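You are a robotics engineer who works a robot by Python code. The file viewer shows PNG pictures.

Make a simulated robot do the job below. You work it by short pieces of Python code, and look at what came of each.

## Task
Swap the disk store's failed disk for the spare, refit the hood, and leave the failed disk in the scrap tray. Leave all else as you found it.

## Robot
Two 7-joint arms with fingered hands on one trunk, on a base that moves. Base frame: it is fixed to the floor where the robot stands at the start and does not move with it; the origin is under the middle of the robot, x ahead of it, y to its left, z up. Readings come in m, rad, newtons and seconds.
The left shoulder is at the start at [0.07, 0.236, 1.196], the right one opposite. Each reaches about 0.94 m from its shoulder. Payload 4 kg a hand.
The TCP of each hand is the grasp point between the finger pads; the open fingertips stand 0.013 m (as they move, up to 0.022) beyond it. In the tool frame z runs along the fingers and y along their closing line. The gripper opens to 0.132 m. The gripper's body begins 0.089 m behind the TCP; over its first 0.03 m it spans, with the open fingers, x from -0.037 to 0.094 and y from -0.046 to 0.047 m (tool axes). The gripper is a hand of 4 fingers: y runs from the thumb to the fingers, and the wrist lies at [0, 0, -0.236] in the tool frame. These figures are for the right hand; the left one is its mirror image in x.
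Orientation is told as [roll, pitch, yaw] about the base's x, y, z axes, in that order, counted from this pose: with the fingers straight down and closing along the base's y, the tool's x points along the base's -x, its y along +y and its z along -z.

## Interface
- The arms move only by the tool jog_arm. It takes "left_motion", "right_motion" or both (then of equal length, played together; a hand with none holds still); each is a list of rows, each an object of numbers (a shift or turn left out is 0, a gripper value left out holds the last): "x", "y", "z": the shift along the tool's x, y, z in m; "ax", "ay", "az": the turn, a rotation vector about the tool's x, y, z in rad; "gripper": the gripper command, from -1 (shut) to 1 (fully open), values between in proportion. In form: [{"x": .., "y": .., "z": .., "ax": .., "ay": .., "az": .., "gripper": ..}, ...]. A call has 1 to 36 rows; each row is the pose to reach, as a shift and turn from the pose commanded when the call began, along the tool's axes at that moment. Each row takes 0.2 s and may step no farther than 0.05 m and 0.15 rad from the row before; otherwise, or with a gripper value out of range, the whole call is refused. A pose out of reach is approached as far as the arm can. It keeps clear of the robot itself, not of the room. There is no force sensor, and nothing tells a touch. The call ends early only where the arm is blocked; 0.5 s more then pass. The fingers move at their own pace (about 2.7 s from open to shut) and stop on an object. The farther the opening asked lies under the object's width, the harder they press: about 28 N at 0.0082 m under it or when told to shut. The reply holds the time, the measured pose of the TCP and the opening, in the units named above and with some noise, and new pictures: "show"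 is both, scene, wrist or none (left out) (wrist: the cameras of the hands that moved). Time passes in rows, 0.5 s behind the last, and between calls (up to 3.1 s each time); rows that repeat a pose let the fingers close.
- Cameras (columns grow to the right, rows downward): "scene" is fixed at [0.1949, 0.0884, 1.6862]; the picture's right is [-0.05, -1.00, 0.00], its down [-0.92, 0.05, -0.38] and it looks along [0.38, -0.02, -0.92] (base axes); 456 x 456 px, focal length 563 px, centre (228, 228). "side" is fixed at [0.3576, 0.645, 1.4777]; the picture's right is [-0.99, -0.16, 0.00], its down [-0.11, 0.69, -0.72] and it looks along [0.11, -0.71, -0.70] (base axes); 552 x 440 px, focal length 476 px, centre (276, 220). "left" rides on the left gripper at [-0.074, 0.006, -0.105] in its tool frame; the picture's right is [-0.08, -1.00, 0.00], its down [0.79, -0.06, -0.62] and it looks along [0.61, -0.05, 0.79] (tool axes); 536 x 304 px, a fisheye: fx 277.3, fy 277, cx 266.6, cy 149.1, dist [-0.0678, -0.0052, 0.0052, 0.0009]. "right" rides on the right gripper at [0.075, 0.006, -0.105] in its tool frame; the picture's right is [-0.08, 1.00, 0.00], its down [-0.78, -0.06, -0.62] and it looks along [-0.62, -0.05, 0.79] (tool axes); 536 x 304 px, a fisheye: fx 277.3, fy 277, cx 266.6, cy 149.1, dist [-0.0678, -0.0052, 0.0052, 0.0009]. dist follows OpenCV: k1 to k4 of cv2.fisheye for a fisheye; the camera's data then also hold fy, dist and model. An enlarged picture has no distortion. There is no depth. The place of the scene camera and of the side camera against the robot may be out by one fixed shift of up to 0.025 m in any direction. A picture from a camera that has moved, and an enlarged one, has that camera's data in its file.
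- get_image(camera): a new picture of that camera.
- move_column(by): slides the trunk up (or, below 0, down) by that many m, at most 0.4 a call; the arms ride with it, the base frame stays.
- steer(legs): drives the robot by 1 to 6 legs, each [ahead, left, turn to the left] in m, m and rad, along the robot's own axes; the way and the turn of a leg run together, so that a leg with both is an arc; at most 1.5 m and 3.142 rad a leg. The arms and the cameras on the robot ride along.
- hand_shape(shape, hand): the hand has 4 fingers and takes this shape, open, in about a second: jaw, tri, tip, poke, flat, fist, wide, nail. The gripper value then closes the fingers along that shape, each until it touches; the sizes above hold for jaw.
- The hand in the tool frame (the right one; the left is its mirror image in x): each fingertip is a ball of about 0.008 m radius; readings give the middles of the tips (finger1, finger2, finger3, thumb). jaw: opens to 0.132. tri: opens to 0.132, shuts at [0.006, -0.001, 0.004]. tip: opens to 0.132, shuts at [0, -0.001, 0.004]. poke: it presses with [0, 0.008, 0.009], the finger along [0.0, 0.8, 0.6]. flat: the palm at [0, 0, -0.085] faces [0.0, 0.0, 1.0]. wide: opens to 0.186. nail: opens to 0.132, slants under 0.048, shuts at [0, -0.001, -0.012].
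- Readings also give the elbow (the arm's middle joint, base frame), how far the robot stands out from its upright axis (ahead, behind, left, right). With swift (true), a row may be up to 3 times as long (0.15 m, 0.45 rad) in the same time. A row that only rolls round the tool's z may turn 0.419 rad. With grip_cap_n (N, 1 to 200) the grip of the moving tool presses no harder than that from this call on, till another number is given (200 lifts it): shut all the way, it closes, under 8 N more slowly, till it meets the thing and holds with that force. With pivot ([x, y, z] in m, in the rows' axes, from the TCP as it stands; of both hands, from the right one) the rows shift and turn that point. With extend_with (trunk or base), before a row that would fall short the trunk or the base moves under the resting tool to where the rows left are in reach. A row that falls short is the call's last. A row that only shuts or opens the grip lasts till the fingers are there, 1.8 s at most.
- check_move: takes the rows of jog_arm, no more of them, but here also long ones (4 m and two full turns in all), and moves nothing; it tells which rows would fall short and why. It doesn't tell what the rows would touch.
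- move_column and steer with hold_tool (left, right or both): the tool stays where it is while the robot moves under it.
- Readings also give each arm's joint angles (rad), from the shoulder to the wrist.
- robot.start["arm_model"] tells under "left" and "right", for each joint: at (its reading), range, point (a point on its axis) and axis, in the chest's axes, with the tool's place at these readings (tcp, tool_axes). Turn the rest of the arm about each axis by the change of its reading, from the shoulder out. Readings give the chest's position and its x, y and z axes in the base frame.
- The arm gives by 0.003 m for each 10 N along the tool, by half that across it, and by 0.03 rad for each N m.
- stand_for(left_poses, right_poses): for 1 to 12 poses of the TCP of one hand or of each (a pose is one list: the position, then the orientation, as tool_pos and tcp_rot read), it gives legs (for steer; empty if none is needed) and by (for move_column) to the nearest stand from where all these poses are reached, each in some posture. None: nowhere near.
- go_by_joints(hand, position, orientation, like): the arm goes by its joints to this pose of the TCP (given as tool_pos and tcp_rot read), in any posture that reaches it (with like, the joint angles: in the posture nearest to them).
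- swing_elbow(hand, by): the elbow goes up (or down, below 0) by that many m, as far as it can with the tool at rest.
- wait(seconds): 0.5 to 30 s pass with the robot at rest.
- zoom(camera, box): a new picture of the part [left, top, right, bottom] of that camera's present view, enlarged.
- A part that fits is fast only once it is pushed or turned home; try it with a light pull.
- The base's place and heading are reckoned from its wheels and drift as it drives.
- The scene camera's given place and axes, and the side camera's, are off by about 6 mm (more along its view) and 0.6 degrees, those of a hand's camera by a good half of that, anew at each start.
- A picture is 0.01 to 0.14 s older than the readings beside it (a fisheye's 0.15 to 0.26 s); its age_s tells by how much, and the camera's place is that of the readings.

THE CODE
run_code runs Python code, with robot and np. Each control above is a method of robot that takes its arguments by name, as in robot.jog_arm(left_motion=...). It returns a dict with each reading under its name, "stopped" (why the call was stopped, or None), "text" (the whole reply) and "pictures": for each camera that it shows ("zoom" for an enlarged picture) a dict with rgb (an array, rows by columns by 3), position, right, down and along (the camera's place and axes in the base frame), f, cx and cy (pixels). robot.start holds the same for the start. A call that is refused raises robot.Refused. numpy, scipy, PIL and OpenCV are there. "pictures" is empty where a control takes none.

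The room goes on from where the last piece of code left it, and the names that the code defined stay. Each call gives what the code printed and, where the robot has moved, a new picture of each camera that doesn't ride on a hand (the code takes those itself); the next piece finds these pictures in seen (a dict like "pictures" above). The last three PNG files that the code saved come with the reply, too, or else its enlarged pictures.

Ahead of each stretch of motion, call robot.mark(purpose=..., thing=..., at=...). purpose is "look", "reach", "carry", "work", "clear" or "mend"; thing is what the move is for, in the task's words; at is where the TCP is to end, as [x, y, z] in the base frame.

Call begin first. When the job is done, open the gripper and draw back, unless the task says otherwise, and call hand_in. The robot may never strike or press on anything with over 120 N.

Request:
begin()

```text
The code runs in /workdir/runs/start0.
clock: 0.0
left_tool_pos: [0.5805, 0.2775, 1.1671]
left_tcp_rot: [-0.001, 0.003, 0.0]
left_finger_gap: 0.132
left_shape: jaw
left_fingertips: [[-0.0231, 0.0741, 0.0049], [-0.0007, 0.0741, 0.0054], [0.0232, 0.074, 0.0052], [0.0004, -0.0751, 0.0036]]
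left_joint angles: [2.51, 0.382, -2.442, 1.321, -1.461, 0.908, -2.545]
left_elbow: [0.2842, 0.347, 1.445]
right_tool_pos: [0.6473, -0.1806, 1.0371]
right_tcp_rot: [0.0, 0.004, 0.001]
right_finger_gap: 0.1319
right_shape: jaw
right_fingertips: [[0.0229, 0.074, 0.0051], [-0.0007, 0.0734, 0.0051], [-0.0223, 0.0738, 0.0048], [-0.0006, -0.0748, 0.0043]]
right_joint angles: [2.079, 0.271, -2.105, 1.107, -1.461, 0.602, 0.737]
right_elbow: [0.3756, -0.302, 1.3454]
trunk travel left (down, up): [-0.675, 0.265]
robot x, y, heading: [0.0003, 0.0021, -0.0]
stands out: [0.702, 0.288, 0.431, 0.387]
chest position: [0.0056, 0.0007, 1.1958]
chest axes: [[1.0, 0.0, -0.0042], [0.0, 1.0, -0.0003], [0.0042, 0.0003, 1.0]]
at 0 s; pictures: scene, side
```

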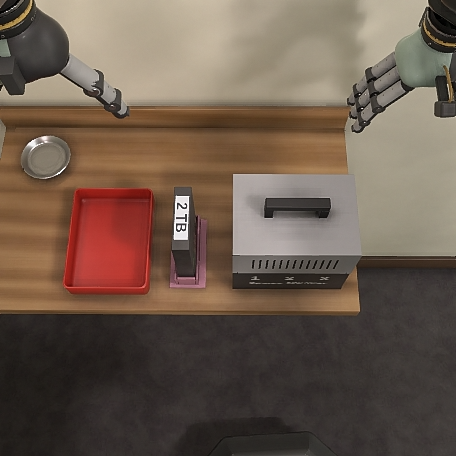

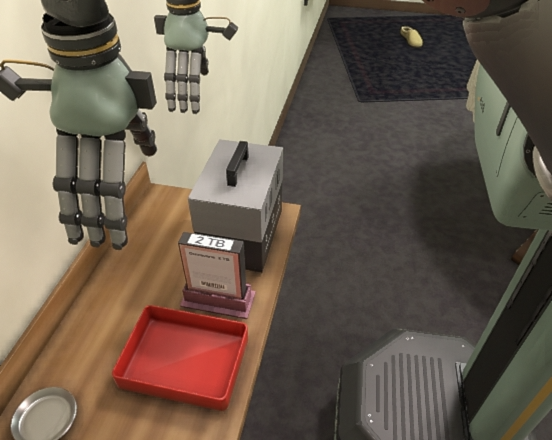

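```python
import numpy as np, cv2
from PIL import Image
print(robot.start.keys())
print(robot.start['arm_model'])
def save(p,name):
    Image.fromarray(np.asarray(p['rgb']).astype(np.uint8)).save(name)
z1=robot.zoom(camera='scene',box=[220,160,372,312])
z2=robot.zoom(camera='scene',box=[140,170,260,300])
z3=robot.zoom(camera='side',box=[150,130,320,330])
print(z1['text']); print({k:v for k,v in z1['pictures']['zoom'].items() if k!='rgb'}, z1['pictures']['zoom']['rgb'].shape)
```

```text
dict_keys(['stopped', 'text', 'clock', 'left_tool_pos', 'left_tcp_rot', 'left_finger_gap', 'left_shape', 'left_fingertips', 'left_joint angles', 'left_elbow', 'right_tool_pos', 'right_tcp_rot', 'right_finger_gap', 'right_shape', 'right_fingertips', 'right_joint angles', 'right_elbow', 'trunk travel left (down, up)', 'robot x, y, heading', 'stands out', 'chest position', 'chest axes', 'pictures', 'arm_model'])
{'left': {'at': [2.50909, 0.3831, -2.44102, 1.32052, -1.46154, 0.9074, -2.54539], 'range': [[-1.15192, 2.96706], [-0.40143, 2.56563], [-2.56563, 2.56563], [0.03491, 2.51327], [-1.46608, 1.46608], [-2.00713, 2.00713], [-3.00197, 3.00197]], 'point': [[0.065, 0.1619, 0.0006], [0.065, 0.2351, 0.0006], [0.1218, 0.274, 0.0788], [0.2782, 0.3461, 0.2533], [0.5331, 0.2257, 0.2611], [0.5681, 0.2769, 0.213], [0.5685, 0.2769, 0.158]], 'axis': [[0.0, -1.0, -0.0003], [-0.809, -0.0002, 0.5878], [-0.5452, -0.3735, -0.7505], [0.3536, 0.7093, -0.6099], [-0.34, -0.5099, -0.7902], [-0.8277, 0.5612, -0.006], [-0.007, 0.0004, 1.0]], 'slides': [False, False, False, False, False, False, False], 'tcp': [0.5698, 0.2768, -0.0233], 'tool_axes': [[-1.0, -0.0004, -0.007], [-0.0004, 1.0, -0.0004], [0.007, -0.0004, -1.0]]}, 'right': {'at': [2.07816, 0.2707, -2.10522, 1.10671, -1.46049, 0.60161, 0.73723], 'range':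 [[-1.15192, 2.96706], [-0.40143, 2.56563], [-2.56563, 2.56563], [0.03491, 2.51327], [-1.46608, 1.46608], [-2.00713, 2.00713], [-3.00197, 3.00197]], 'point': [[0.065, -0.1627, 0.0005], [0.065, -0.2359, 0.0005], [0.1526, -0.2638, 0.0496], [0.371, -0.3028, 0.1539], [0.6063, -0.1477, 0.148], [0.6367, -0.1806, 0.0835], [0.6371, -0.1806, 0.0285]], 'axis': [[0.0, -1.0, -0.0003], [0.4896, 0.0003, -0.872], [0.8402, -0.2675, 0.4716], [-0.3025, 0.4905, 0.8172], [0.55, -0.6104, 0.57], [0.7404, 0.6721, 0.0054], [0.0073, 0.0, -1.0]], 'slides': [False, False, False, False, False, False, False], 'tcp': [0.6384, -0.1806, -0.1529], 'tool_axes': [[-1.0, 0.0002, -0.0073], [0.0002, 1.0, 0.0], [0.0073, 0.0, -1.0]]}}
3.00 times; it has an f, cx and cy of its own
{'position': array([0.1949, 0.0884, 1.6862]), 'right': array([-0.0492, -0.9988,  0.    ]), 'down': array([-0.9234,  0.0455, -0.3812]), 'along': array([ 0.3808, -0.0188, -0.9245]), 'f': 1689.9, 'cx': 24.0, 'cy': 204.0, 'age_s': 0.104} (456, 456, 3)
at 0 s; pictures: 002_zoom.png, 003_zoom.png, 004_zoom.png
```

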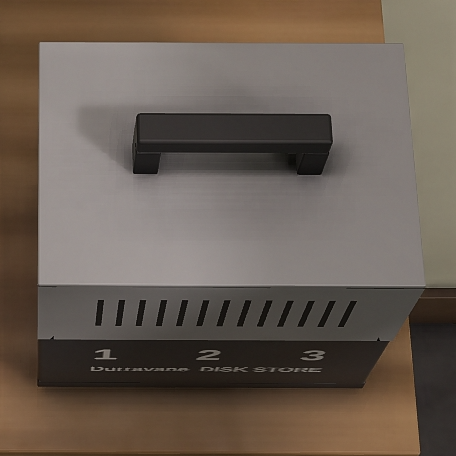

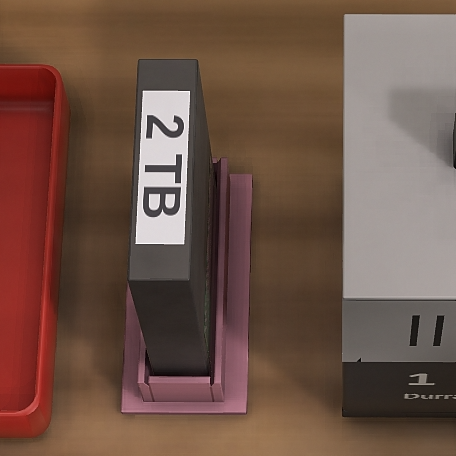

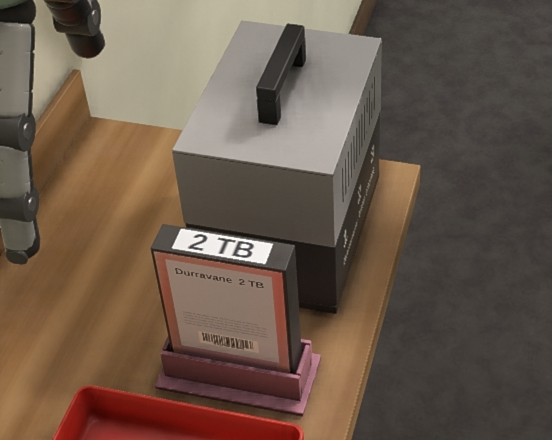

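```python
gl=robot.get_image(camera='left'); gr=robot.get_image(camera='right')
print(gl['text']); 
for g,n in ((gl,'left'),(gr,'right')):
    p=g['pictures'][n]; print({k:v for k,v in p.items() if k!='rgb'})
    im=Image.fromarray(p['rgb']).resize((1072,608),Image.LANCZOS); im.save(n+'.png')
for n in ('scene','side'):
    p=robot.start['pictures'][n]; print({k:v for k,v in p.items() if k!='rgb'})
```

```text
taken
{'position': array([0.6536, 0.2815, 1.2694]), 'right': array([ 0.0768, -0.9971,  0.0011]), 'down': array([-0.7838, -0.0597,  0.6182]), 'along': array([-0.6162, -0.0484, -0.7861]), 'f': 277.3, 'cx': 266.6, 'cy': 149.1, 'fy': 277.0, 'dist': array([-0.0678, -0.0052,  0.0052,  0.0009]), 'model': 'fisheye', 'age_s': 0.188}
{'position': array([ 0.573 , -0.175 ,  1.1413]), 'right': array([ 0.0771,  0.997 , -0.0011]), 'down': array([ 0.7863, -0.0602,  0.6149]), 'along': array([ 0.6129, -0.0483, -0.7887]), 'f': 277.3, 'cx': 266.6, 'cy': 149.1, 'fy': 277.0, 'dist': array([-0.0678, -0.0052,  0.0052,  0.0009]), 'model': 'fisheye', 'age_s': 0.175}
{'position': array([0.1949, 0.0884, 1.6862]), 'right': array([-0.0492, -0.9988,  0.    ]), 'down': array([-0.9234,  0.0455, -0.3812]), 'along': array([ 0.3808, -0.0188, -0.9245]), 'f': 563.3, 'cx': 228.0, 'cy': 228.0, 'age_s': 0.104}
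{'position': array([0.3576, 0.645 , 1.4777]), 'right': array([-0.9875, -0.1579,  0.    ]), 'down': array([-0.1098,  0.6869, -0.7184]), 'along': array([ 0.1134, -0.7094, -0.6956]), 'f': 476.1, 'cx': 276.0, 'cy': 220.0, 'age_s': 0.111}
at 0 s; pictures: left.png, right.png
```

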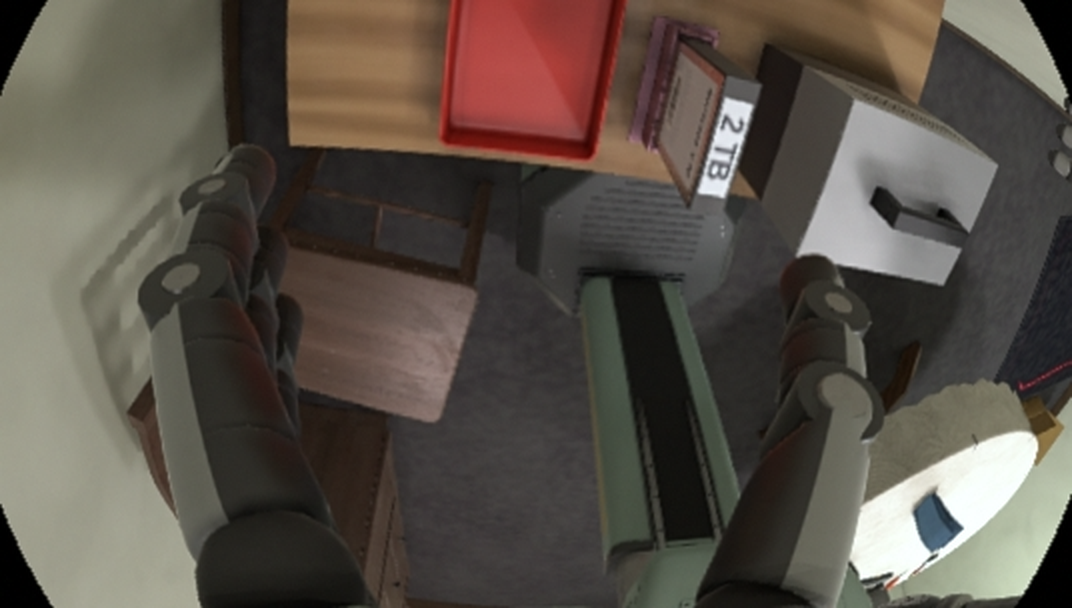

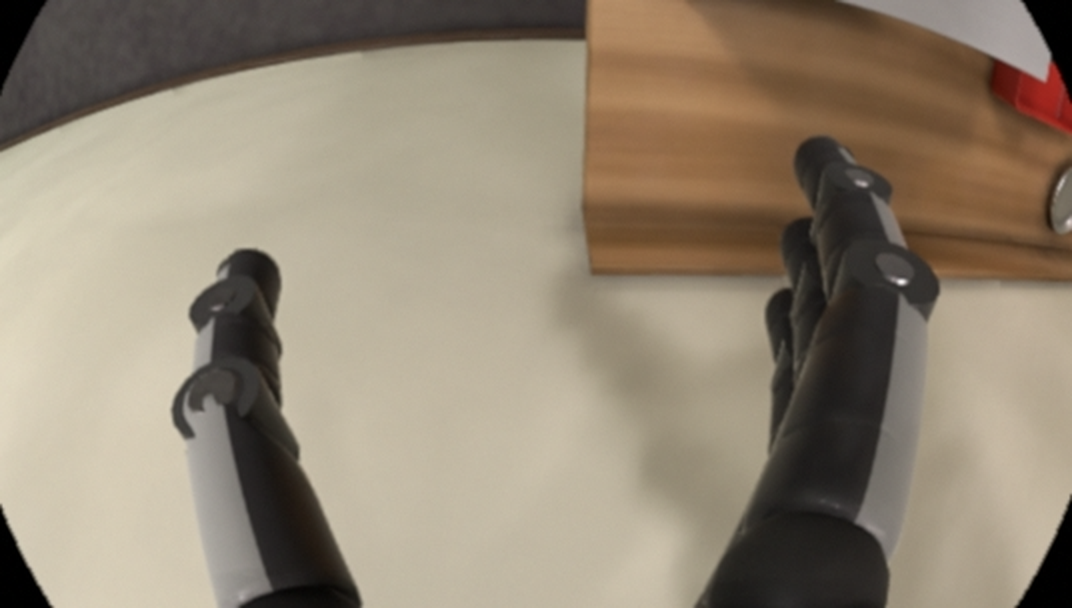

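```python
from scipy.spatial.transform import Rotation as Rot
from scipy.optimize import least_squares
def ray(p,uv):
    u,v=uv
    if p.get('model')=='fisheye':
        K=np.array([[p['f'],0,p['cx']],[0,p['fy'],p['cy']],[0,0,1.]])
        q=cv2.fisheye.undistortPoints(np.array([[[u,v]]],float),K,np.array(p['dist'],float))[0,0]
        a,b=q
    else:
        a=(u-p['cx'])/p['f']; b=(v-p['cy'])/p.get('fy',p['f'])
    d=a*np.array(p['right'])+b*np.array(p['down'])+np.array(p['along'])
    return np.array(p['position']),d/np.linalg.norm(d)
def proj(p,X):
    X=np.atleast_2d(X)-np.array(p['position'])
    c=np.stack([X@p['right'],X@p['down'],X@p['along']],1)
    if p.get('model')=='fisheye':
        r=np.hypot(c[:,0],c[:,1]); th=np.arctan2(r,c[:,2]); k=p['dist']
        td=th*(1+k[0]*th**2+k[1]*th**4+k[2]*th**6+k[3]*th**8)
        return np.stack([p['f']*td*c[:,0]/r+p['cx'],p['fy']*td*c[:,1]/r+p['cy']],1)
    return np.stack([p['f']*c[:,0]/c[:,2]+p['cx'],p.get('fy',p['f'])*c[:,1]/c[:,2]+p['cy']],1)
def tri(*obs):
    A=np.zeros((3,3));b=np.zeros(3);R=[]
    for p,uv in obs:
        o,d=ray(p,uv);M=np.eye(3)-np.outer(d,d);A+=M;b+=M@o;R.append((o,M))
    X=np.linalg.solve(A,b)
    return X,[round(float(np.linalg.norm(M@(X-o))),4) for o,M in R]
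def onz(p,uv,z):
    o,d=ray(p,uv);return o+d*(z-o[2])/d[2]
np.set_printoptions(precision=4,suppress=True)
Z1=z1['pictures']['zoom'];Z2=z2['pictures']['zoom'];Z3=z3['pictures']['zoom'];L0=gl['pictures']['left'];R0=gr['pictures']['right']
for n,a,b in [('hood far-left',(40,42),(173,151)),('far-right',(404,43),(241,21)),('near-left',(38,285),(333,174)),('near-right',(424,287),(382,39)),('base near-left',(38,386),(335,312)),('seam near-left',(38,340),(334,246))]:
    print(n,*tri((Z1,a),(Z3,b)))
for n,a,b in [('spare far-left',(138,59),(151,248)),('far-right',(198,59),(164,225)),('near-left',(128,280),(287,270)),('near-right',(190,280),(296,243)),('stand nl',(121,413),(304,414))]:
    print(n,*tri((Z2,a),(Z3,b)))
zl=robot.zoom(camera='left',box=[300,0,520,150])
print({k:v for k,v in zl['pictures']['zoom'].items() if k!='rgb'})
zs=robot.zoom(camera='scene',box=[0,100,228,328])
zs2=robot.zoom(camera='side',box=[0,240,280,440])
```

```text
hood far-left [0.6003 0.0602 0.9294] [0.0051, 0.0051]
far-right [ 0.5916 -0.1242  0.9275] [0.0051, 0.0051]
near-left [0.4704 0.0677 0.9306] [0.0058, 0.0058]
near-right [ 0.4603 -0.1159  0.9285] [0.0051, 0.0051]
base near-left [0.4711 0.0661 0.7632] [0.0074, 0.0074]
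seam near-left [0.4704 0.0669 0.8488] [0.0069, 0.0069]
spare far-left [0.5911 0.151  0.9149] [0.0059, 0.0059]
far-right [0.59   0.1249 0.9132] [0.0053, 0.0053]
near-left [0.4882 0.1561 0.9149] [0.0057, 0.0057]
near-right [0.4868 0.1303 0.9162] [0.0059, 0.0059]
stand nl [0.4776 0.1735 0.7619] [0.0067, 0.0067]
{'position': array([0.6536, 0.2815, 1.2694]), 'right': array([ 0.0768, -0.9971,  0.0011]), 'down': array([-0.7838, -0.0597,  0.6182]), 'along': array([-0.6162, -0.0484, -0.7861]), 'f': 249.4, 'cx': 1.1, 'cy': 534.6, 'age_s': 0.188}
at 0 s; pictures: 007_zoom.png, 008_zoom.png, 009_zoom.png
```

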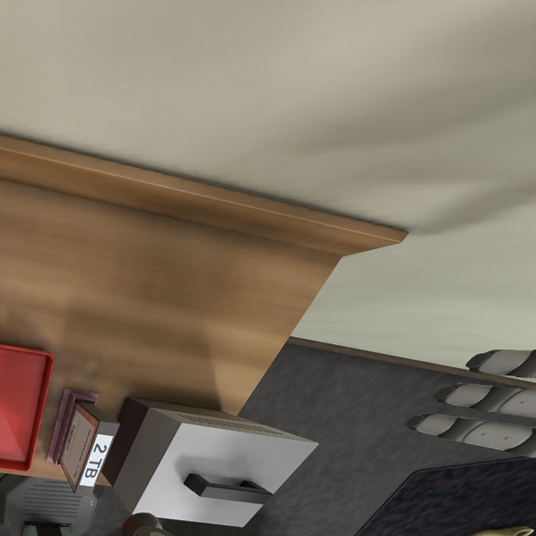

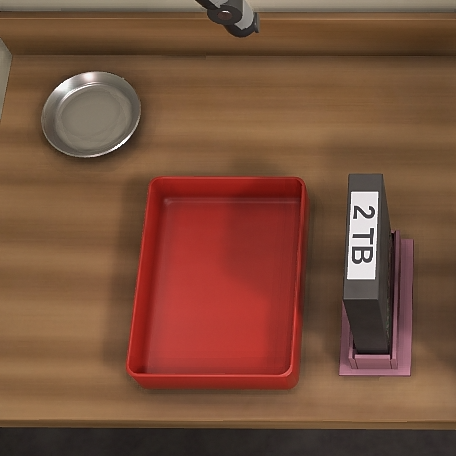

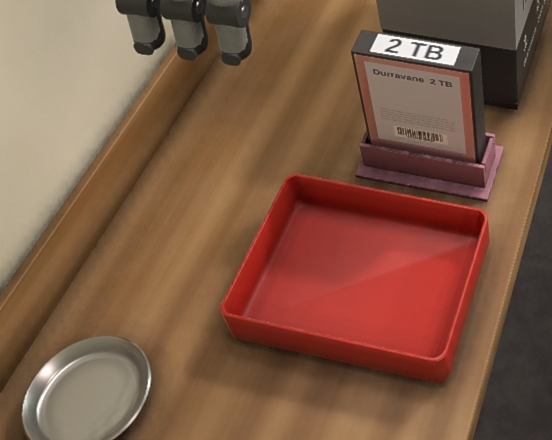

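```python
ZS=zs['pictures']['zoom'];ZS2=zs2['pictures']['zoom']
a=robot.zoom(camera='left',box=[305,10,395,110])['pictures']['zoom']
b=robot.zoom(camera='left',box=[390,40,500,145])['pictures']['zoom']
ZLa,ZLb=a,b
for p in (a,b): print({k:v for k,v in p.items() if k in('f','cx','cy')},p['rgb'].shape)
def up(p,name,s=2):
    Image.fromarray(p['rgb']).resize((p['rgb'].shape[1]*s,p['rgb'].shape[0]*s),Image.LANCZOS).save(name)
up(a,'a.png');up(b,'b.png')
```

```text
{'f': 1105.1, 'cx': -130.1, 'cy': 694.5} (536, 536, 3)
{'f': 588.1, 'cx': -285.1, 'cy': 464.7} (536, 536, 3)
at 0 s; pictures: a.png, b.png
```

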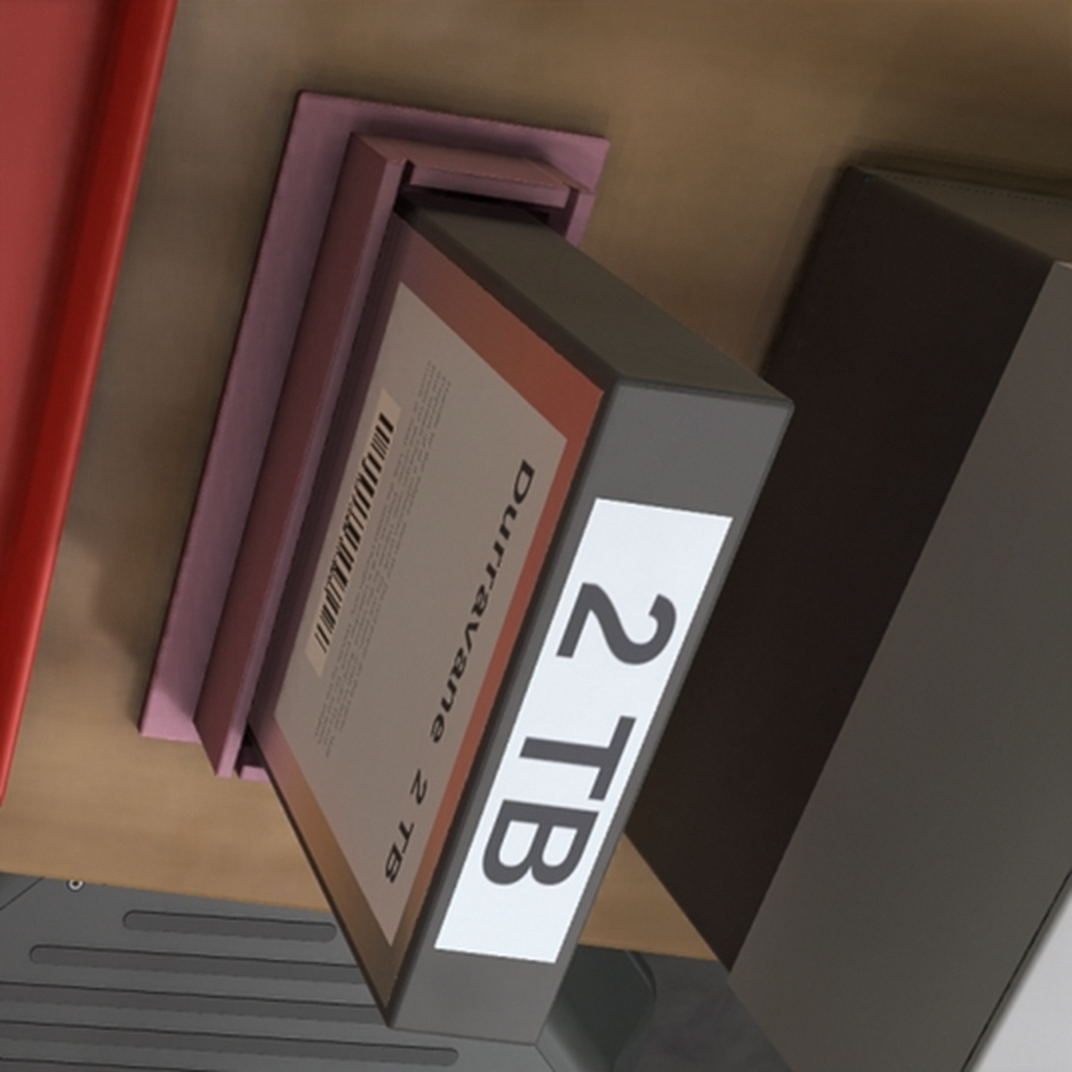

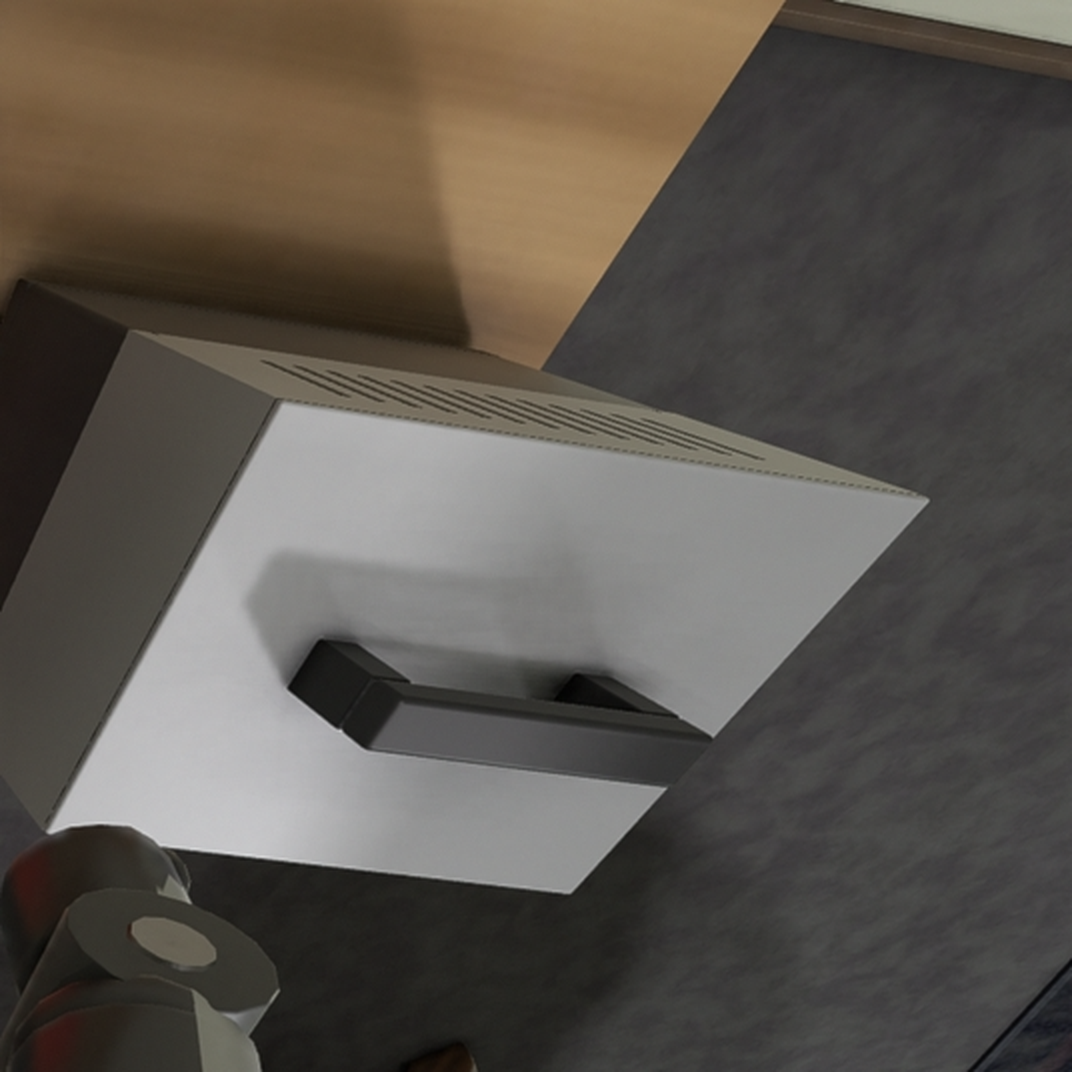

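```python
def Rtool(rpy):
    return Rot.from_euler('xyz',rpy).as_matrix()@np.diag([-1,1,-1.])
def pose(r,h):
    return np.array(r[h+'_tool_pos']),Rtool(r[h+'_tcp_rot'])
def tips(r,h):
    p,R=pose(r,h);return p+np.array(r[h+'_fingertips'])@R.T
S=robot.start
from PIL import ImageDraw
def overlay(p,pts,name,s=2,lines=(),r=3):
    im=Image.fromarray(p['rgb']).resize((p['rgb'].shape[1]*s,p['rgb'].shape[0]*s),Image.LANCZOS);d=ImageDraw.Draw(im)
    if len(pts):
      for u,v in proj(p,pts):
        u=u*s;v=v*s;d.ellipse([u-r,v-r,u+r,v+r],outline=(0,255,0))
    for l in lines:
        q=proj(p,np.array(l))*s; d.line([tuple(x) for x in q],fill=(0,255,255))
    if name: im.save(name)
    return im
F1=robot.zoom(camera='scene',box=[60,50,160,150])['pictures']['zoom']
F2=robot.zoom(camera='scene',box=[320,50,420,150])['pictures']['zoom']
F3=robot.zoom(camera='side',box=[30,60,250,260])['pictures']['zoom']
T=np.vstack([tips(S,'left'),tips(S,'right')]);print(T)
overlay(F1,T,'a.png');overlay(F2,T,'b.png');overlay(F3,T,'c.png')
for F in (F1,F2,F3):print(proj(F,T)*2)
```

```text
[[ 0.6036  0.3516  1.1621]
 [ 0.5812  0.3516  1.1616]
 [ 0.5573  0.3515  1.1619]
 [ 0.5801  0.2024  1.1636]
 [ 0.6243 -0.1066  1.0321]
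 [ 0.6479 -0.1072  1.032 ]
 [ 0.6695 -0.1068  1.0322]
 [ 0.648  -0.2554  1.0328]]
[[-756.2833  284.2025]
 [-776.9199  437.6416]
 [-801.2627  602.3117]
 [ 445.2577  385.3626]
 [2687.957   584.9171]
 [2670.6614  453.7147]
 [2649.428   335.3321]
 [3638.7309  410.2498]]
[[-3127.4833   284.2025]
 [-3148.1199   437.6416]
 [-3172.4627   602.3117]
 [-1925.9423   385.3626]
 [  316.757    584.9171]
 [  299.4614   453.7147]
 [  278.228    335.3321]
 [ 1267.5309   410.2498]]
[[246.4483 695.7653]
 [344.2089 708.5261]
 [448.9652 719.5302]
 [587.6145 317.8919]
 [803.3388 163.2285]
 [749.1035 158.1948]
 [698.9947 154.1075]
 [841.737   -2.2333]]
at 0 s; pictures: a.png, b.png, c.png
```

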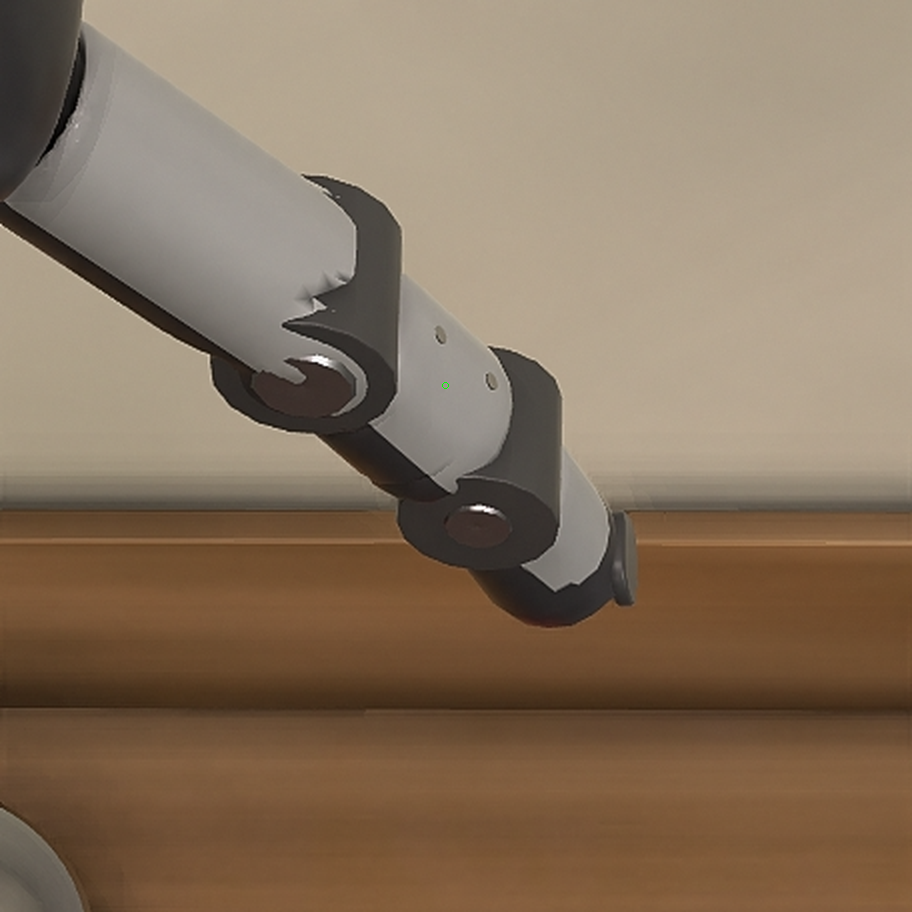

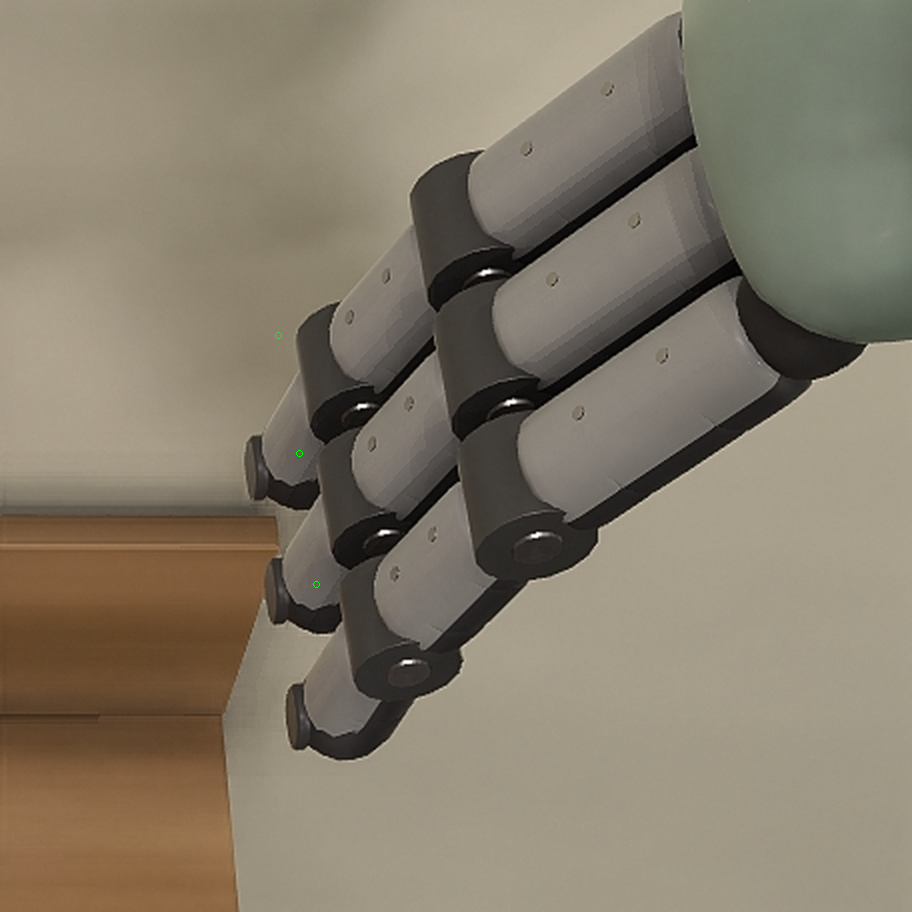

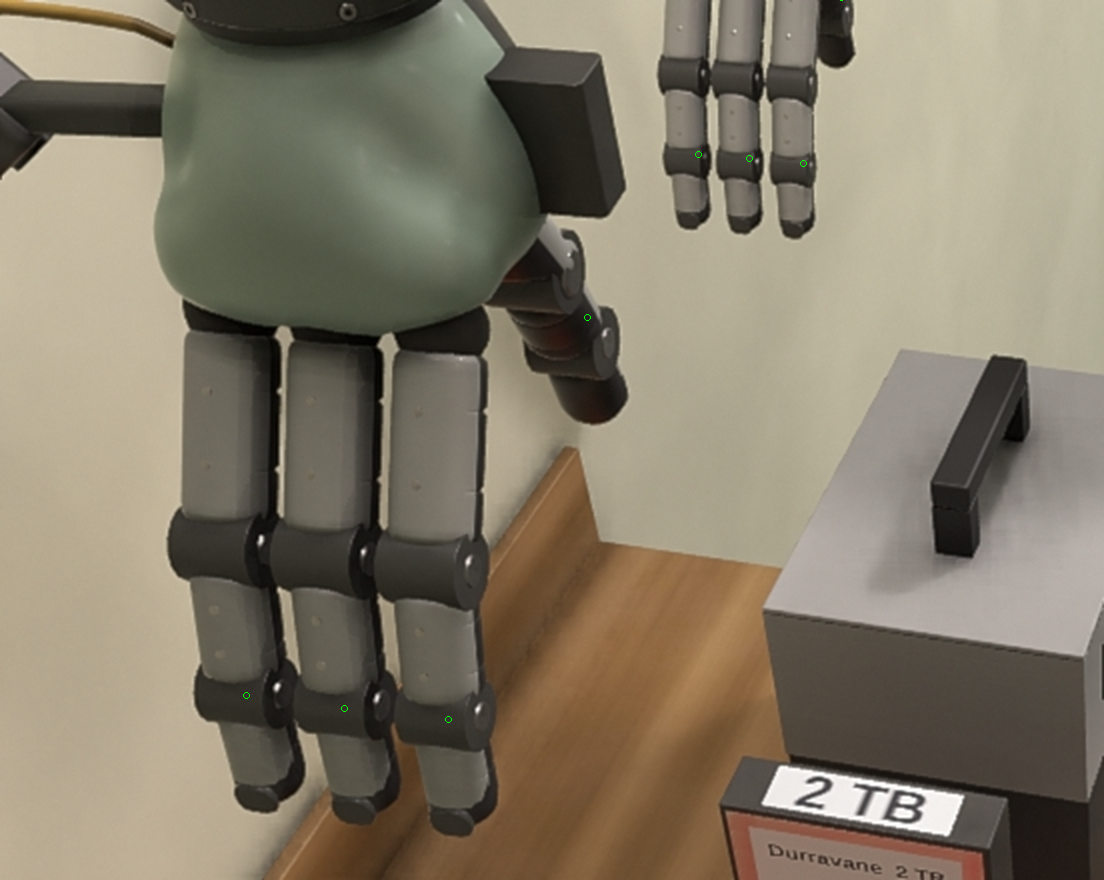

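```python
h=lambda u,v:(u/2,v/2)
# observations: (camera name, picture, pixel)
known=[(T[3],[('scene',F1,h(553,562)),('side',F3,h(593,389))]),
(T[4],[('scene',F2,h(343,708)),('side',F3,h(797,219))]),
(T[5],[('scene',F2,h(320,582)),('side',F3,h(744,215))]),
(T[6],[('scene',F2,h(300,458)),('side',F3,h(692,210))]),
(T[7],[('side',F3,h(836,49))]),
(T[0],[('side',F3,h(268,770))]),(T[1],[('side',F3,h(364,783))]),(T[2],[('side',F3,h(461,794))])]
free={
'hFL':[('scene',Z1,(40,42)),('side',Z3,(173,151)),('left',ZLb,h(279,399))],
'hFR':[('scene',Z1,(404,43)),('side',Z3,(241,21)),('left',ZLb,h(930,498))],
'hNL':[('scene',Z1,(38,285)),('side',Z3,(333,174)),('left',ZLb,h(48,832))],
'hNR':[('scene',Z1,(424,287)),('side',Z3,(382,39)),('left',ZLb,h(571,894))],
'bNL':[('scene',Z1,(38,386)),('side',Z3,(335,312))],
'mNL':[('scene',Z1,(38,340)),('side',Z3,(334,246))],
'mFL':[('side',F3,h(786,754)),('left',ZLb,h(131,330))],
'sFL':[('scene',Z2,(138,59)),('side',Z3,(151,248)),('left',ZLa,h(615,380))],
'sFR':[('scene',Z2,(198,59)),('side',Z3,(164,225)),('left',ZLa,h(794,402))],
'sNL':[('scene',Z2,(128,280)),('side',Z3,(287,270)),('left',ZLa,h(388,1028))],
'sNR':[('scene',Z2,(190,280)),('side',Z3,(296,243)),('left',ZLa,h(541,1044))],
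'lFL':[('scene',Z2,(143,90.5)),('side',F3,h(761,804)),('left',ZLa,h(596,499))],
'lFR':[('scene',Z2,(190.5,90.5)),('side',F3,h(781,765)),('left',ZLa,h(732,517))],
'lNL':[('scene',Z2,(136,244)),('side',F3,h(951,837)),('left',ZLa,h(435,948))],
'lNR':[('scene',Z2,(184.5,244)),('side',F3,h(964,795)),('left',ZLa,h(555,962))],
'stNL':[('scene',Z2,(121,412)),('side',Z3,(304,411)),('left',ZLa,h(140,735))],
'stFR':[('scene',Z2,(252,174)),('left',ZLa,h(610,139))],
'stFL':[('side',Z3,(156,386)),('left',ZLa,h(301,92))],
'tabFR':[('scene',F2,h(222,714)),('side',F3,h(600,541)),('right',R0,h(583,208))],
'bsFR':[('scene',F2,h(277,547)),('side',F3,h(578,448)),('right',R0,h(591,270))],
}
cams=['scene','side','left','right']
def corr(p,c):
    q=dict(p);Rm=Rot.from_rotvec(c[3:]).as_matrix()
    q['position']=np.array(p['position'])+c[:3]
    for k in('right','down','along'):q[k]=Rm@np.array(p[k])
    return q
def perp(p,uv,X):
    o,d=ray(p,uv);v=X-o;e=v-d*(v@d);return e
def bundle(known,free):
    names=list(free)
    X0=np.array([tri(*[(p,uv) for c,p,uv in free[n]])[0] for n in names])
    def unpack(x):
        sh=x[:3];C={c:x[3+6*i:9+6*i].copy() for i,c in enumerate(cams)}
        pri=[sh/0.015]
        for c in cams:
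            s=1 if c in('scene','side') else 0.55
            pri+= [C[c][:3]/(0.005*s),C[c][3:]/(0.008*s)]
        for c in('scene','side'):C[c][:3]+=sh
        return C,x[27:].reshape(-1,3),pri
    def f(x):
        C,X,r=unpack(x)
        for P,ob in known:
            for c,p,uv in ob:r.append(perp(corr(p,C[c]),uv,P)/0.0012)
        for n,P in zip(names,X):
            for c,p,uv in free[n]:r.append(perp(corr(p,C[c]),uv,P)/(0.0006 if c!='right' else 0.002))
        return np.concatenate(r)
    s=least_squares(f,np.r_[np.zeros(27),X0.ravel()],loss='soft_l1')
    C,X,_=unpack(s.x);return C,dict(zip(names,X)),s
C,P,s=bundle(known,free)
print(s.cost,s.x[:3]);print(C)
for n in P:print(n,P[n],[round(1000*np.linalg.norm(perp(corr(p,C[c]),uv,P[n])),1) for c,p,uv in free[n]])
for X,ob in known:print([round(1000*np.linalg.norm(perp(corr(p,C[c]),uv,X)),1) for c,p,uv in ob])
```

```text
23.839051848499565 [0.0014 0.0056 0.0227]
{'scene': array([ 0.0048,  0.0071,  0.0209,  0.0026, -0.0054, -0.0035]), 'side': array([-0.0018,  0.0048,  0.0266, -0.0034,  0.0047, -0.0037]), 'left': array([ 0.0031,  0.0026,  0.0036, -0.0015,  0.0021, -0.0027]), 'right': array([ 0.0011,  0.0019,  0.0002,  0.0012, -0.0015,  0.0008])}
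hFL [0.5956 0.069  0.9658] [np.float64(0.5), np.float64(0.3), np.float64(0.4)]
hFR [ 0.5852 -0.1107  0.9666] [np.float64(0.3), np.float64(0.1), np.float64(0.3)]
hNL [0.4681 0.0765 0.9672] [np.float64(0.4), np.float64(0.2), np.float64(0.4)]
hNR [ 0.4571 -0.1023  0.9675] [np.float64(0.3), np.float64(0.8), np.float64(0.5)]
bNL [0.4683 0.0761 0.8044] [np.float64(0.7), np.float64(0.7)]
mNL [0.4677 0.0766 0.8878] [np.float64(0.7), np.float64(0.7)]
mFL [0.5956 0.0691 0.8872] [np.float64(0.4), np.float64(0.4)]
sFL [0.5872 0.1581 0.951 ] [np.float64(0.2), np.float64(0.3), np.float64(0.2)]
sFR [0.5858 0.1324 0.9497] [np.float64(0.5), np.float64(0.4), np.float64(0.2)]
sNL [0.4862 0.1635 0.9509] [np.float64(0.2), np.float64(0.4), np.float64(0.2)]
sNR [0.4849 0.1378 0.9517] [np.float64(0.5), np.float64(0.6), np.float64(0.6)]
lFL [0.5719 0.1562 0.9517] [np.float64(0.3), np.float64(0.7), np.float64(0.4)]
lFR [0.5707 0.136  0.9516] [np.float64(0.2), np.float64(0.2), np.float64(0.2)]
lNL [0.5015 0.1601 0.9511] [np.float64(0.4), np.float64(0.5), np.float64(0.3)]
lNR [0.5007 0.1402 0.9518] [np.float64(0.1), np.float64(0.3), np.float64(0.2)]
stNL [0.4756 0.181  0.8043] [np.float64(0.2), np.float64(0.7), np.float64(0.7)]
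stFR [0.5961 0.1144 0.8019] [np.float64(0.1), np.float64(0.1)]
stFL [0.5994 0.1742 0.8024] [np.float64(0.1), np.float64(0.1)]
tabFR [ 0.7715 -0.152   0.7977] [np.float64(0.5), np.float64(0.2), np.float64(6.5)]
bsFR [ 0.7714 -0.1514  0.8589] [np.float64(0.3), np.float64(0.1), np.float64(2.9)]
[np.float64(2.6), np.float64(1.3)]
[np.float64(0.4), np.float64(0.3)]
[np.float64(0.5), np.float64(0.8)]
[np.float64(0.9), np.float64(1.3)]
[np.float64(1.4)]
[np.float64(0.1)]
[np.float64(0.4)]
[np.float64(0.4)]
at 0 s; pictures: none, as the robot has not moved
```

```python
def cc(p,c):return corr(p,C[c])
def tr(*obs):return tri(*[(cc(p,c),uv) for c,p,uv in obs])
H={}
H['FL']=tr(('scene',Z1,(135,114)),('side',F3,h(931,484)),('left',ZLb,h(402,698)))
H['NL']=tr(('scene',Z1,(135,141)),('side',F3,h(970,487)),('left',ZLb,h(369,749)))
H['FR']=tr(('scene',Z1,(331,114)),('side',F3,h(992,356)),('left',ZLb,h(714,738)))
H['NR']=tr(('scene',Z1,(332,143)),('side',F3,h(1026,359)),('left',ZLb,h(668,787)))
H['postNLb']=tr(('scene',Z1,(133,174)),('side',F3,h(973,557)),('left',ZLb,h(288,688)))
H['barNLb']=tr(('scene',Z1,(134,152)),('side',F3,h(972,509)),('left',ZLb,h(340,729)))
for k in H:print(k,H[k])
for n,a,b in [('FL',(150,177),(220,311)),('FR',(306,178),(290,174)),('NL',(126,375),(445,363)),('NR',(293,376),(490,209))]:
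    print('tray',n,tr(('scene',ZS,a),('side',ZS2,b)))
def rows_for(r_pos,r_R,wps):
    out=[]
    for w in wps:
        p,R=w[0],w[1]
        d=r_R.T@(np.array(p)-r_pos);a=Rot.from_matrix(r_R.T@R).as_rotvec()
        row=dict(x=float(d[0]),y=float(d[1]),z=float(d[2]),ax=float(a[0]),ay=float(a[1]),az=float(a[2]))
        if len(w)>2 and w[2] is not None:row['gripper']=float(w[2])
        out.append(row)
    return out
yaw0=-0.058
pr,Rr=pose(S,'right');pl,Rl=pose(S,'left')
for yw in (yaw0+np.pi/2,yaw0-np.pi/2):
    R=Rtool([0,0,yw])
    w=[([0.527,-0.017,1.06],R),([0.527,-0.017,0.99],R),([0.527,-0.017,1.10],R),([0.52,-0.30,1.10],R)]
    print(yw,robot.check_move(right_motion=rows_for(pr,Rr,w))['text'])
R=Rtool([0,0,yaw0])
w=[([0.527,0.04,1.06],R),([0.527,0.04,0.93],R),([0.527,-0.07,1.06],R),([0.527,-0.07,0.93],R),([0.527,-0.07,1.12],R),([0.536,0.148,1.12],R),([0.536,0.148,0.93],R)]
print(robot.check_move(left_motion=rows_for(pl,Rl,w))['text'])
```

```text
FL (array([0.5364, 0.028 , 1.0035]), [0.0005, 0.0003, 0.0006])
NL (array([0.5216, 0.0289, 1.0045]), [0.0008, 0.0012, 0.001])
FR (array([ 0.5313, -0.0618,  1.0024]), [0.0004, 0.0002, 0.0003])
NR (array([ 0.5165, -0.0604,  1.0031]), [0.0003, 0.0004, 0.0006])
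postNLb (array([0.5215, 0.0283, 0.9685]), [0.0003, 0.0004, 0.0004])
barNLb (array([0.5213, 0.0289, 0.9933]), [0.0006, 0.0011, 0.0009])
tray FL (array([0.6504, 0.3378, 0.8402]), [0.0004, 0.0004])
tray FR (array([0.6444, 0.2044, 0.835 ]), [0.0, 0.0])
tray NL (array([0.4737, 0.3489, 0.8365]), [0.0008, 0.0008])
tray NR (array([0.4659, 0.2146, 0.8387]), [0.0, 0.0])
1.5127963267948965 every row is in reach
right fingertips at the last pose, as now bent (base frame): [[0.443, -0.318, 1.095], [0.444, -0.295, 1.095], [0.445, -0.272, 1.095], [0.593, -0.304, 1.097]]
-1.6287963267948966 every row is in reach
right fingertips at the last pose, as now bent (base frame): [[0.593, -0.281, 1.096], [0.592, -0.304, 1.096], [0.59, -0.327, 1.096], [0.443, -0.295, 1.096]]
every row is in reach
left fingertips at the last pose, as now bent (base frame): [[0.561, 0.22, 0.925], [0.538, 0.222, 0.925], [0.516, 0.223, 0.925], [0.53, 0.072, 0.926]]
at 0 s; pictures: scene, side
```

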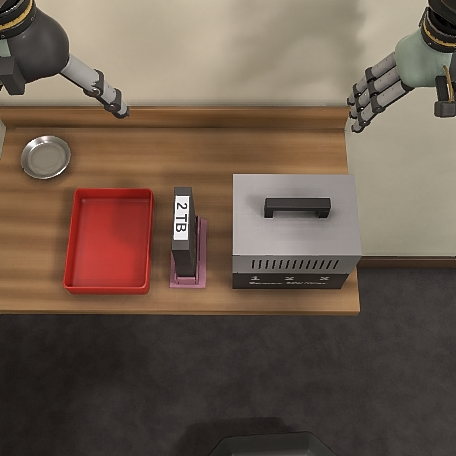

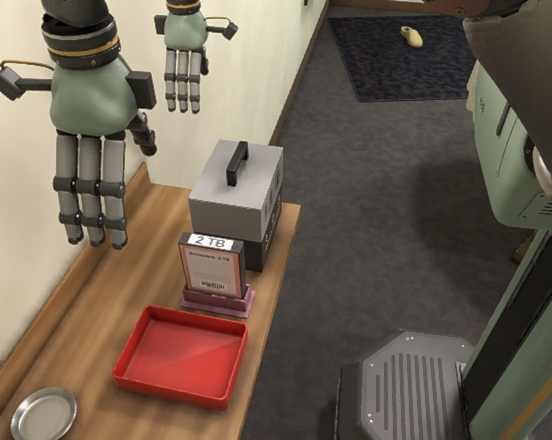

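```python
from scipy.interpolate import PchipInterpolator, CubicSpline
from scipy.spatial.transform import Slerp
CMD={'left':[pl.copy(),Rtool([0,0,0])],'right':[pr.copy(),Rtool([0,0,0])]}
def g_of(w):return float(np.clip(2*w/0.132-1,-1,1))
def path(hand,wps,v=0.035,w=0.12,n=None,ease=True):
    """wps: list of (pos,R); smooth path with eased timing"""
    p0,R0_=CMD[hand]
    Ps=np.array([p0]+[np.array(x[0],float) for x in wps]);Rs=[R0_]+[x[1] for x in wps]
    rv=np.array([Rot.from_matrix(R0_.T@R).as_rotvec() for R in Rs])
    seg=[max(np.linalg.norm(Ps[i+1]-Ps[i])/v,np.linalg.norm(rv[i+1]-rv[i])/w,1e-3) for i in range(len(Ps)-1)]
    t=np.r_[0,np.cumsum(seg)]
    fp=PchipInterpolator(t,Ps);fr=PchipInterpolator(t,rv)
    N=n or max(1,int(np.ceil(t[-1]))+(2 if ease else 0))
    while True:
        u=np.arange(1,N+1)/N
        if ease and N>2:
            a=min(0.5,2.0/N);vm=1/(1-a)
            u=np.where(u<a,vm*u**2/(2*a),np.where(u>1-a,1-vm*(1-u)**2/(2*a),vm*(u-a/2)))
        pp=fp(u*t[-1]);rr=fr(u*t[-1])
        dp=np.linalg.norm(np.diff(np.vstack([p0,pp]),axis=0),axis=1).max();dr=np.linalg.norm(np.diff(np.vstack([np.zeros(3),rr]),axis=0),axis=1).max()
        if dp<0.049 and dr<0.147:break
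        N+=1
    return [[pp[i],R0_@Rot.from_rotvec(rr[i]).as_matrix(),None] for i in range(N)]
LAST=S
def run(left=None,right=None,**kw):
    global LAST
    d={'left':left,'right':right};a={}
    N=max(len(x) for x in d.values() if x)
    for hn,x in d.items():
        if x:
            x=list(x)+[[x[-1][0],x[-1][1],None]]*(N-len(x));d[hn]=x
            a[hn+'_motion']=rows_for(CMD[hn][0],CMD[hn][1],x)
    r=robot.jog_arm(**a,**kw);LAST=r
    for hn,x in d.items():
        if x:
            CMD[hn]=[np.array(x[-1][0],float),x[-1][1]]
            p,R=pose(r,hn)
            print(hn,'pos',p,'err',p-CMD[hn][0],'rot',r[hn+'_tcp_rot'],'roterr',Rot.from_matrix(R@CMD[hn][1].T).as_rotvec(),'gap',r[hn+'_finger_gap'],'q',r[hn+'_joint angles'])
    print('rows',N,'stopped',r['stopped'],'clock',r['clock'],'chest',r['chest position'],'base',r['robot x, y, heading'])
    if r['stopped']:print(r['text'])
    return r
RH=Rtool([0,0,yaw0+np.pi/2])
hc=np.array([0.5265,-0.0163])
robot.mark(purpose='reach',thing='hood',at=[hc[0],hc[1],0.994])
pa=path('right',[([0.575,-0.085,1.065],Rtool([0,0,0.85])),([hc[0],hc[1],1.05],RH)])
pa[3][2]=g_of(0.06)
r=run(right=pa,show='wrist')
p=r['pictures']['right'];RA=p
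overlay(cc(p,'right'),[H[k][0] for k in H]+[P[k] for k in('hFL','hNL','hFR','hNR')],'a.png')
print(r['right_fingertips'])
```

```text
right pos [ 0.5257 -0.0162  1.051 ] err [-0.0008  0.0001  0.001 ] rot [-0.001, 0.001, 1.508] roterr [-0.0011 -0.0009 -0.0048] gap 0.0601 q [2.33, 0.113, -2.121, 1.62, -1.086, 0.724, -0.031]
rows 15 stopped None clock 4.2 chest [0.0051, 0.0011, 1.1959] base [0.0003, 0.0021, -0.0]
[[0.0227, 0.0375, 0.0054], [-0.0003, 0.039, 0.0049], [-0.0234, 0.0376, 0.0054], [0.0002, -0.0395, 0.0041]]
at 4 s; pictures: scene, side, a.png
```

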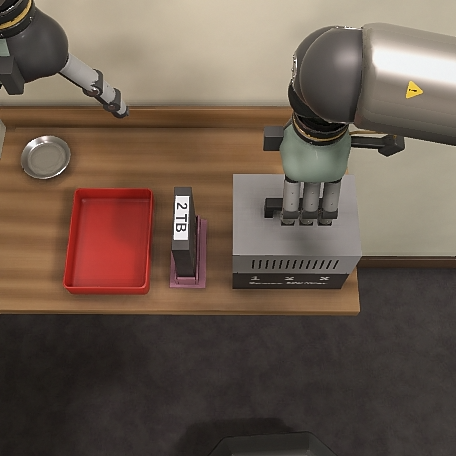

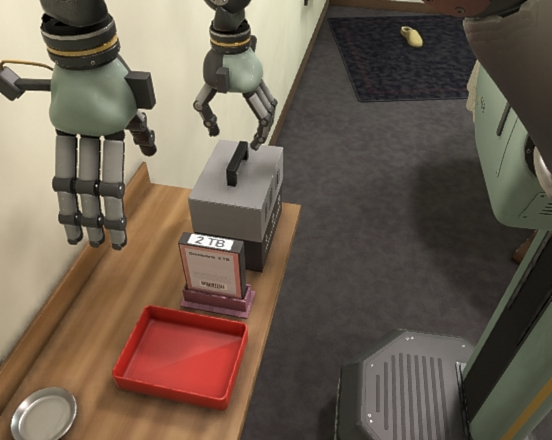

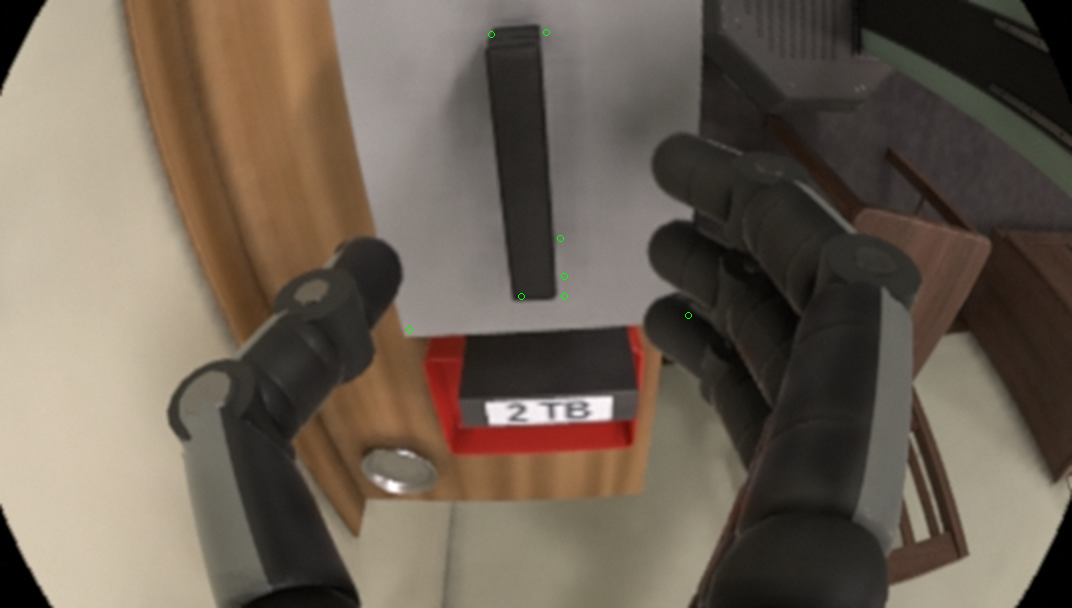

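```python
hc=np.array([0.5275,-0.0163])
pa=path('right',[([hc[0],hc[1],0.994],RH)],v=0.025)
pa[0][2]=g_of(0.045)
pa.append([pa[-1][0],RH,-1])
r=run(right=pa,show='wrist')
GRIP_H=[np.array(r['right_tool_pos']),r['right_tcp_rot'],r['right_joint angles']]
print(r['right_fingertips'])
up(r['pictures']['right'],'a.png')
z=robot.zoom(camera='side',box=[170,80,310,220])['pictures']['zoom'];save(z,'b.png')
```

```text
right pos [ 0.5269 -0.0152  0.9915] err [-0.0006  0.0011 -0.0025] rot [-0.001, 0.003, 1.508] roterr [-0.0031 -0.0008 -0.0048] gap 0.0113 q [2.224, 0.117, -2.135, 1.66, -1.04, 0.597, 0.012]
rows 6 stopped None clock 7.9 chest [0.0065, 0.0017, 1.1951] base [0.0004, 0.0021, -0.0]
[[0.023, 0.0111, 0.0045], [0.0004, 0.0098, 0.0055], [-0.0233, 0.0088, 0.0035], [0.0001, -0.0134, 0.0024]]
at 8 s; pictures: scene, side, a.png, b.png
```

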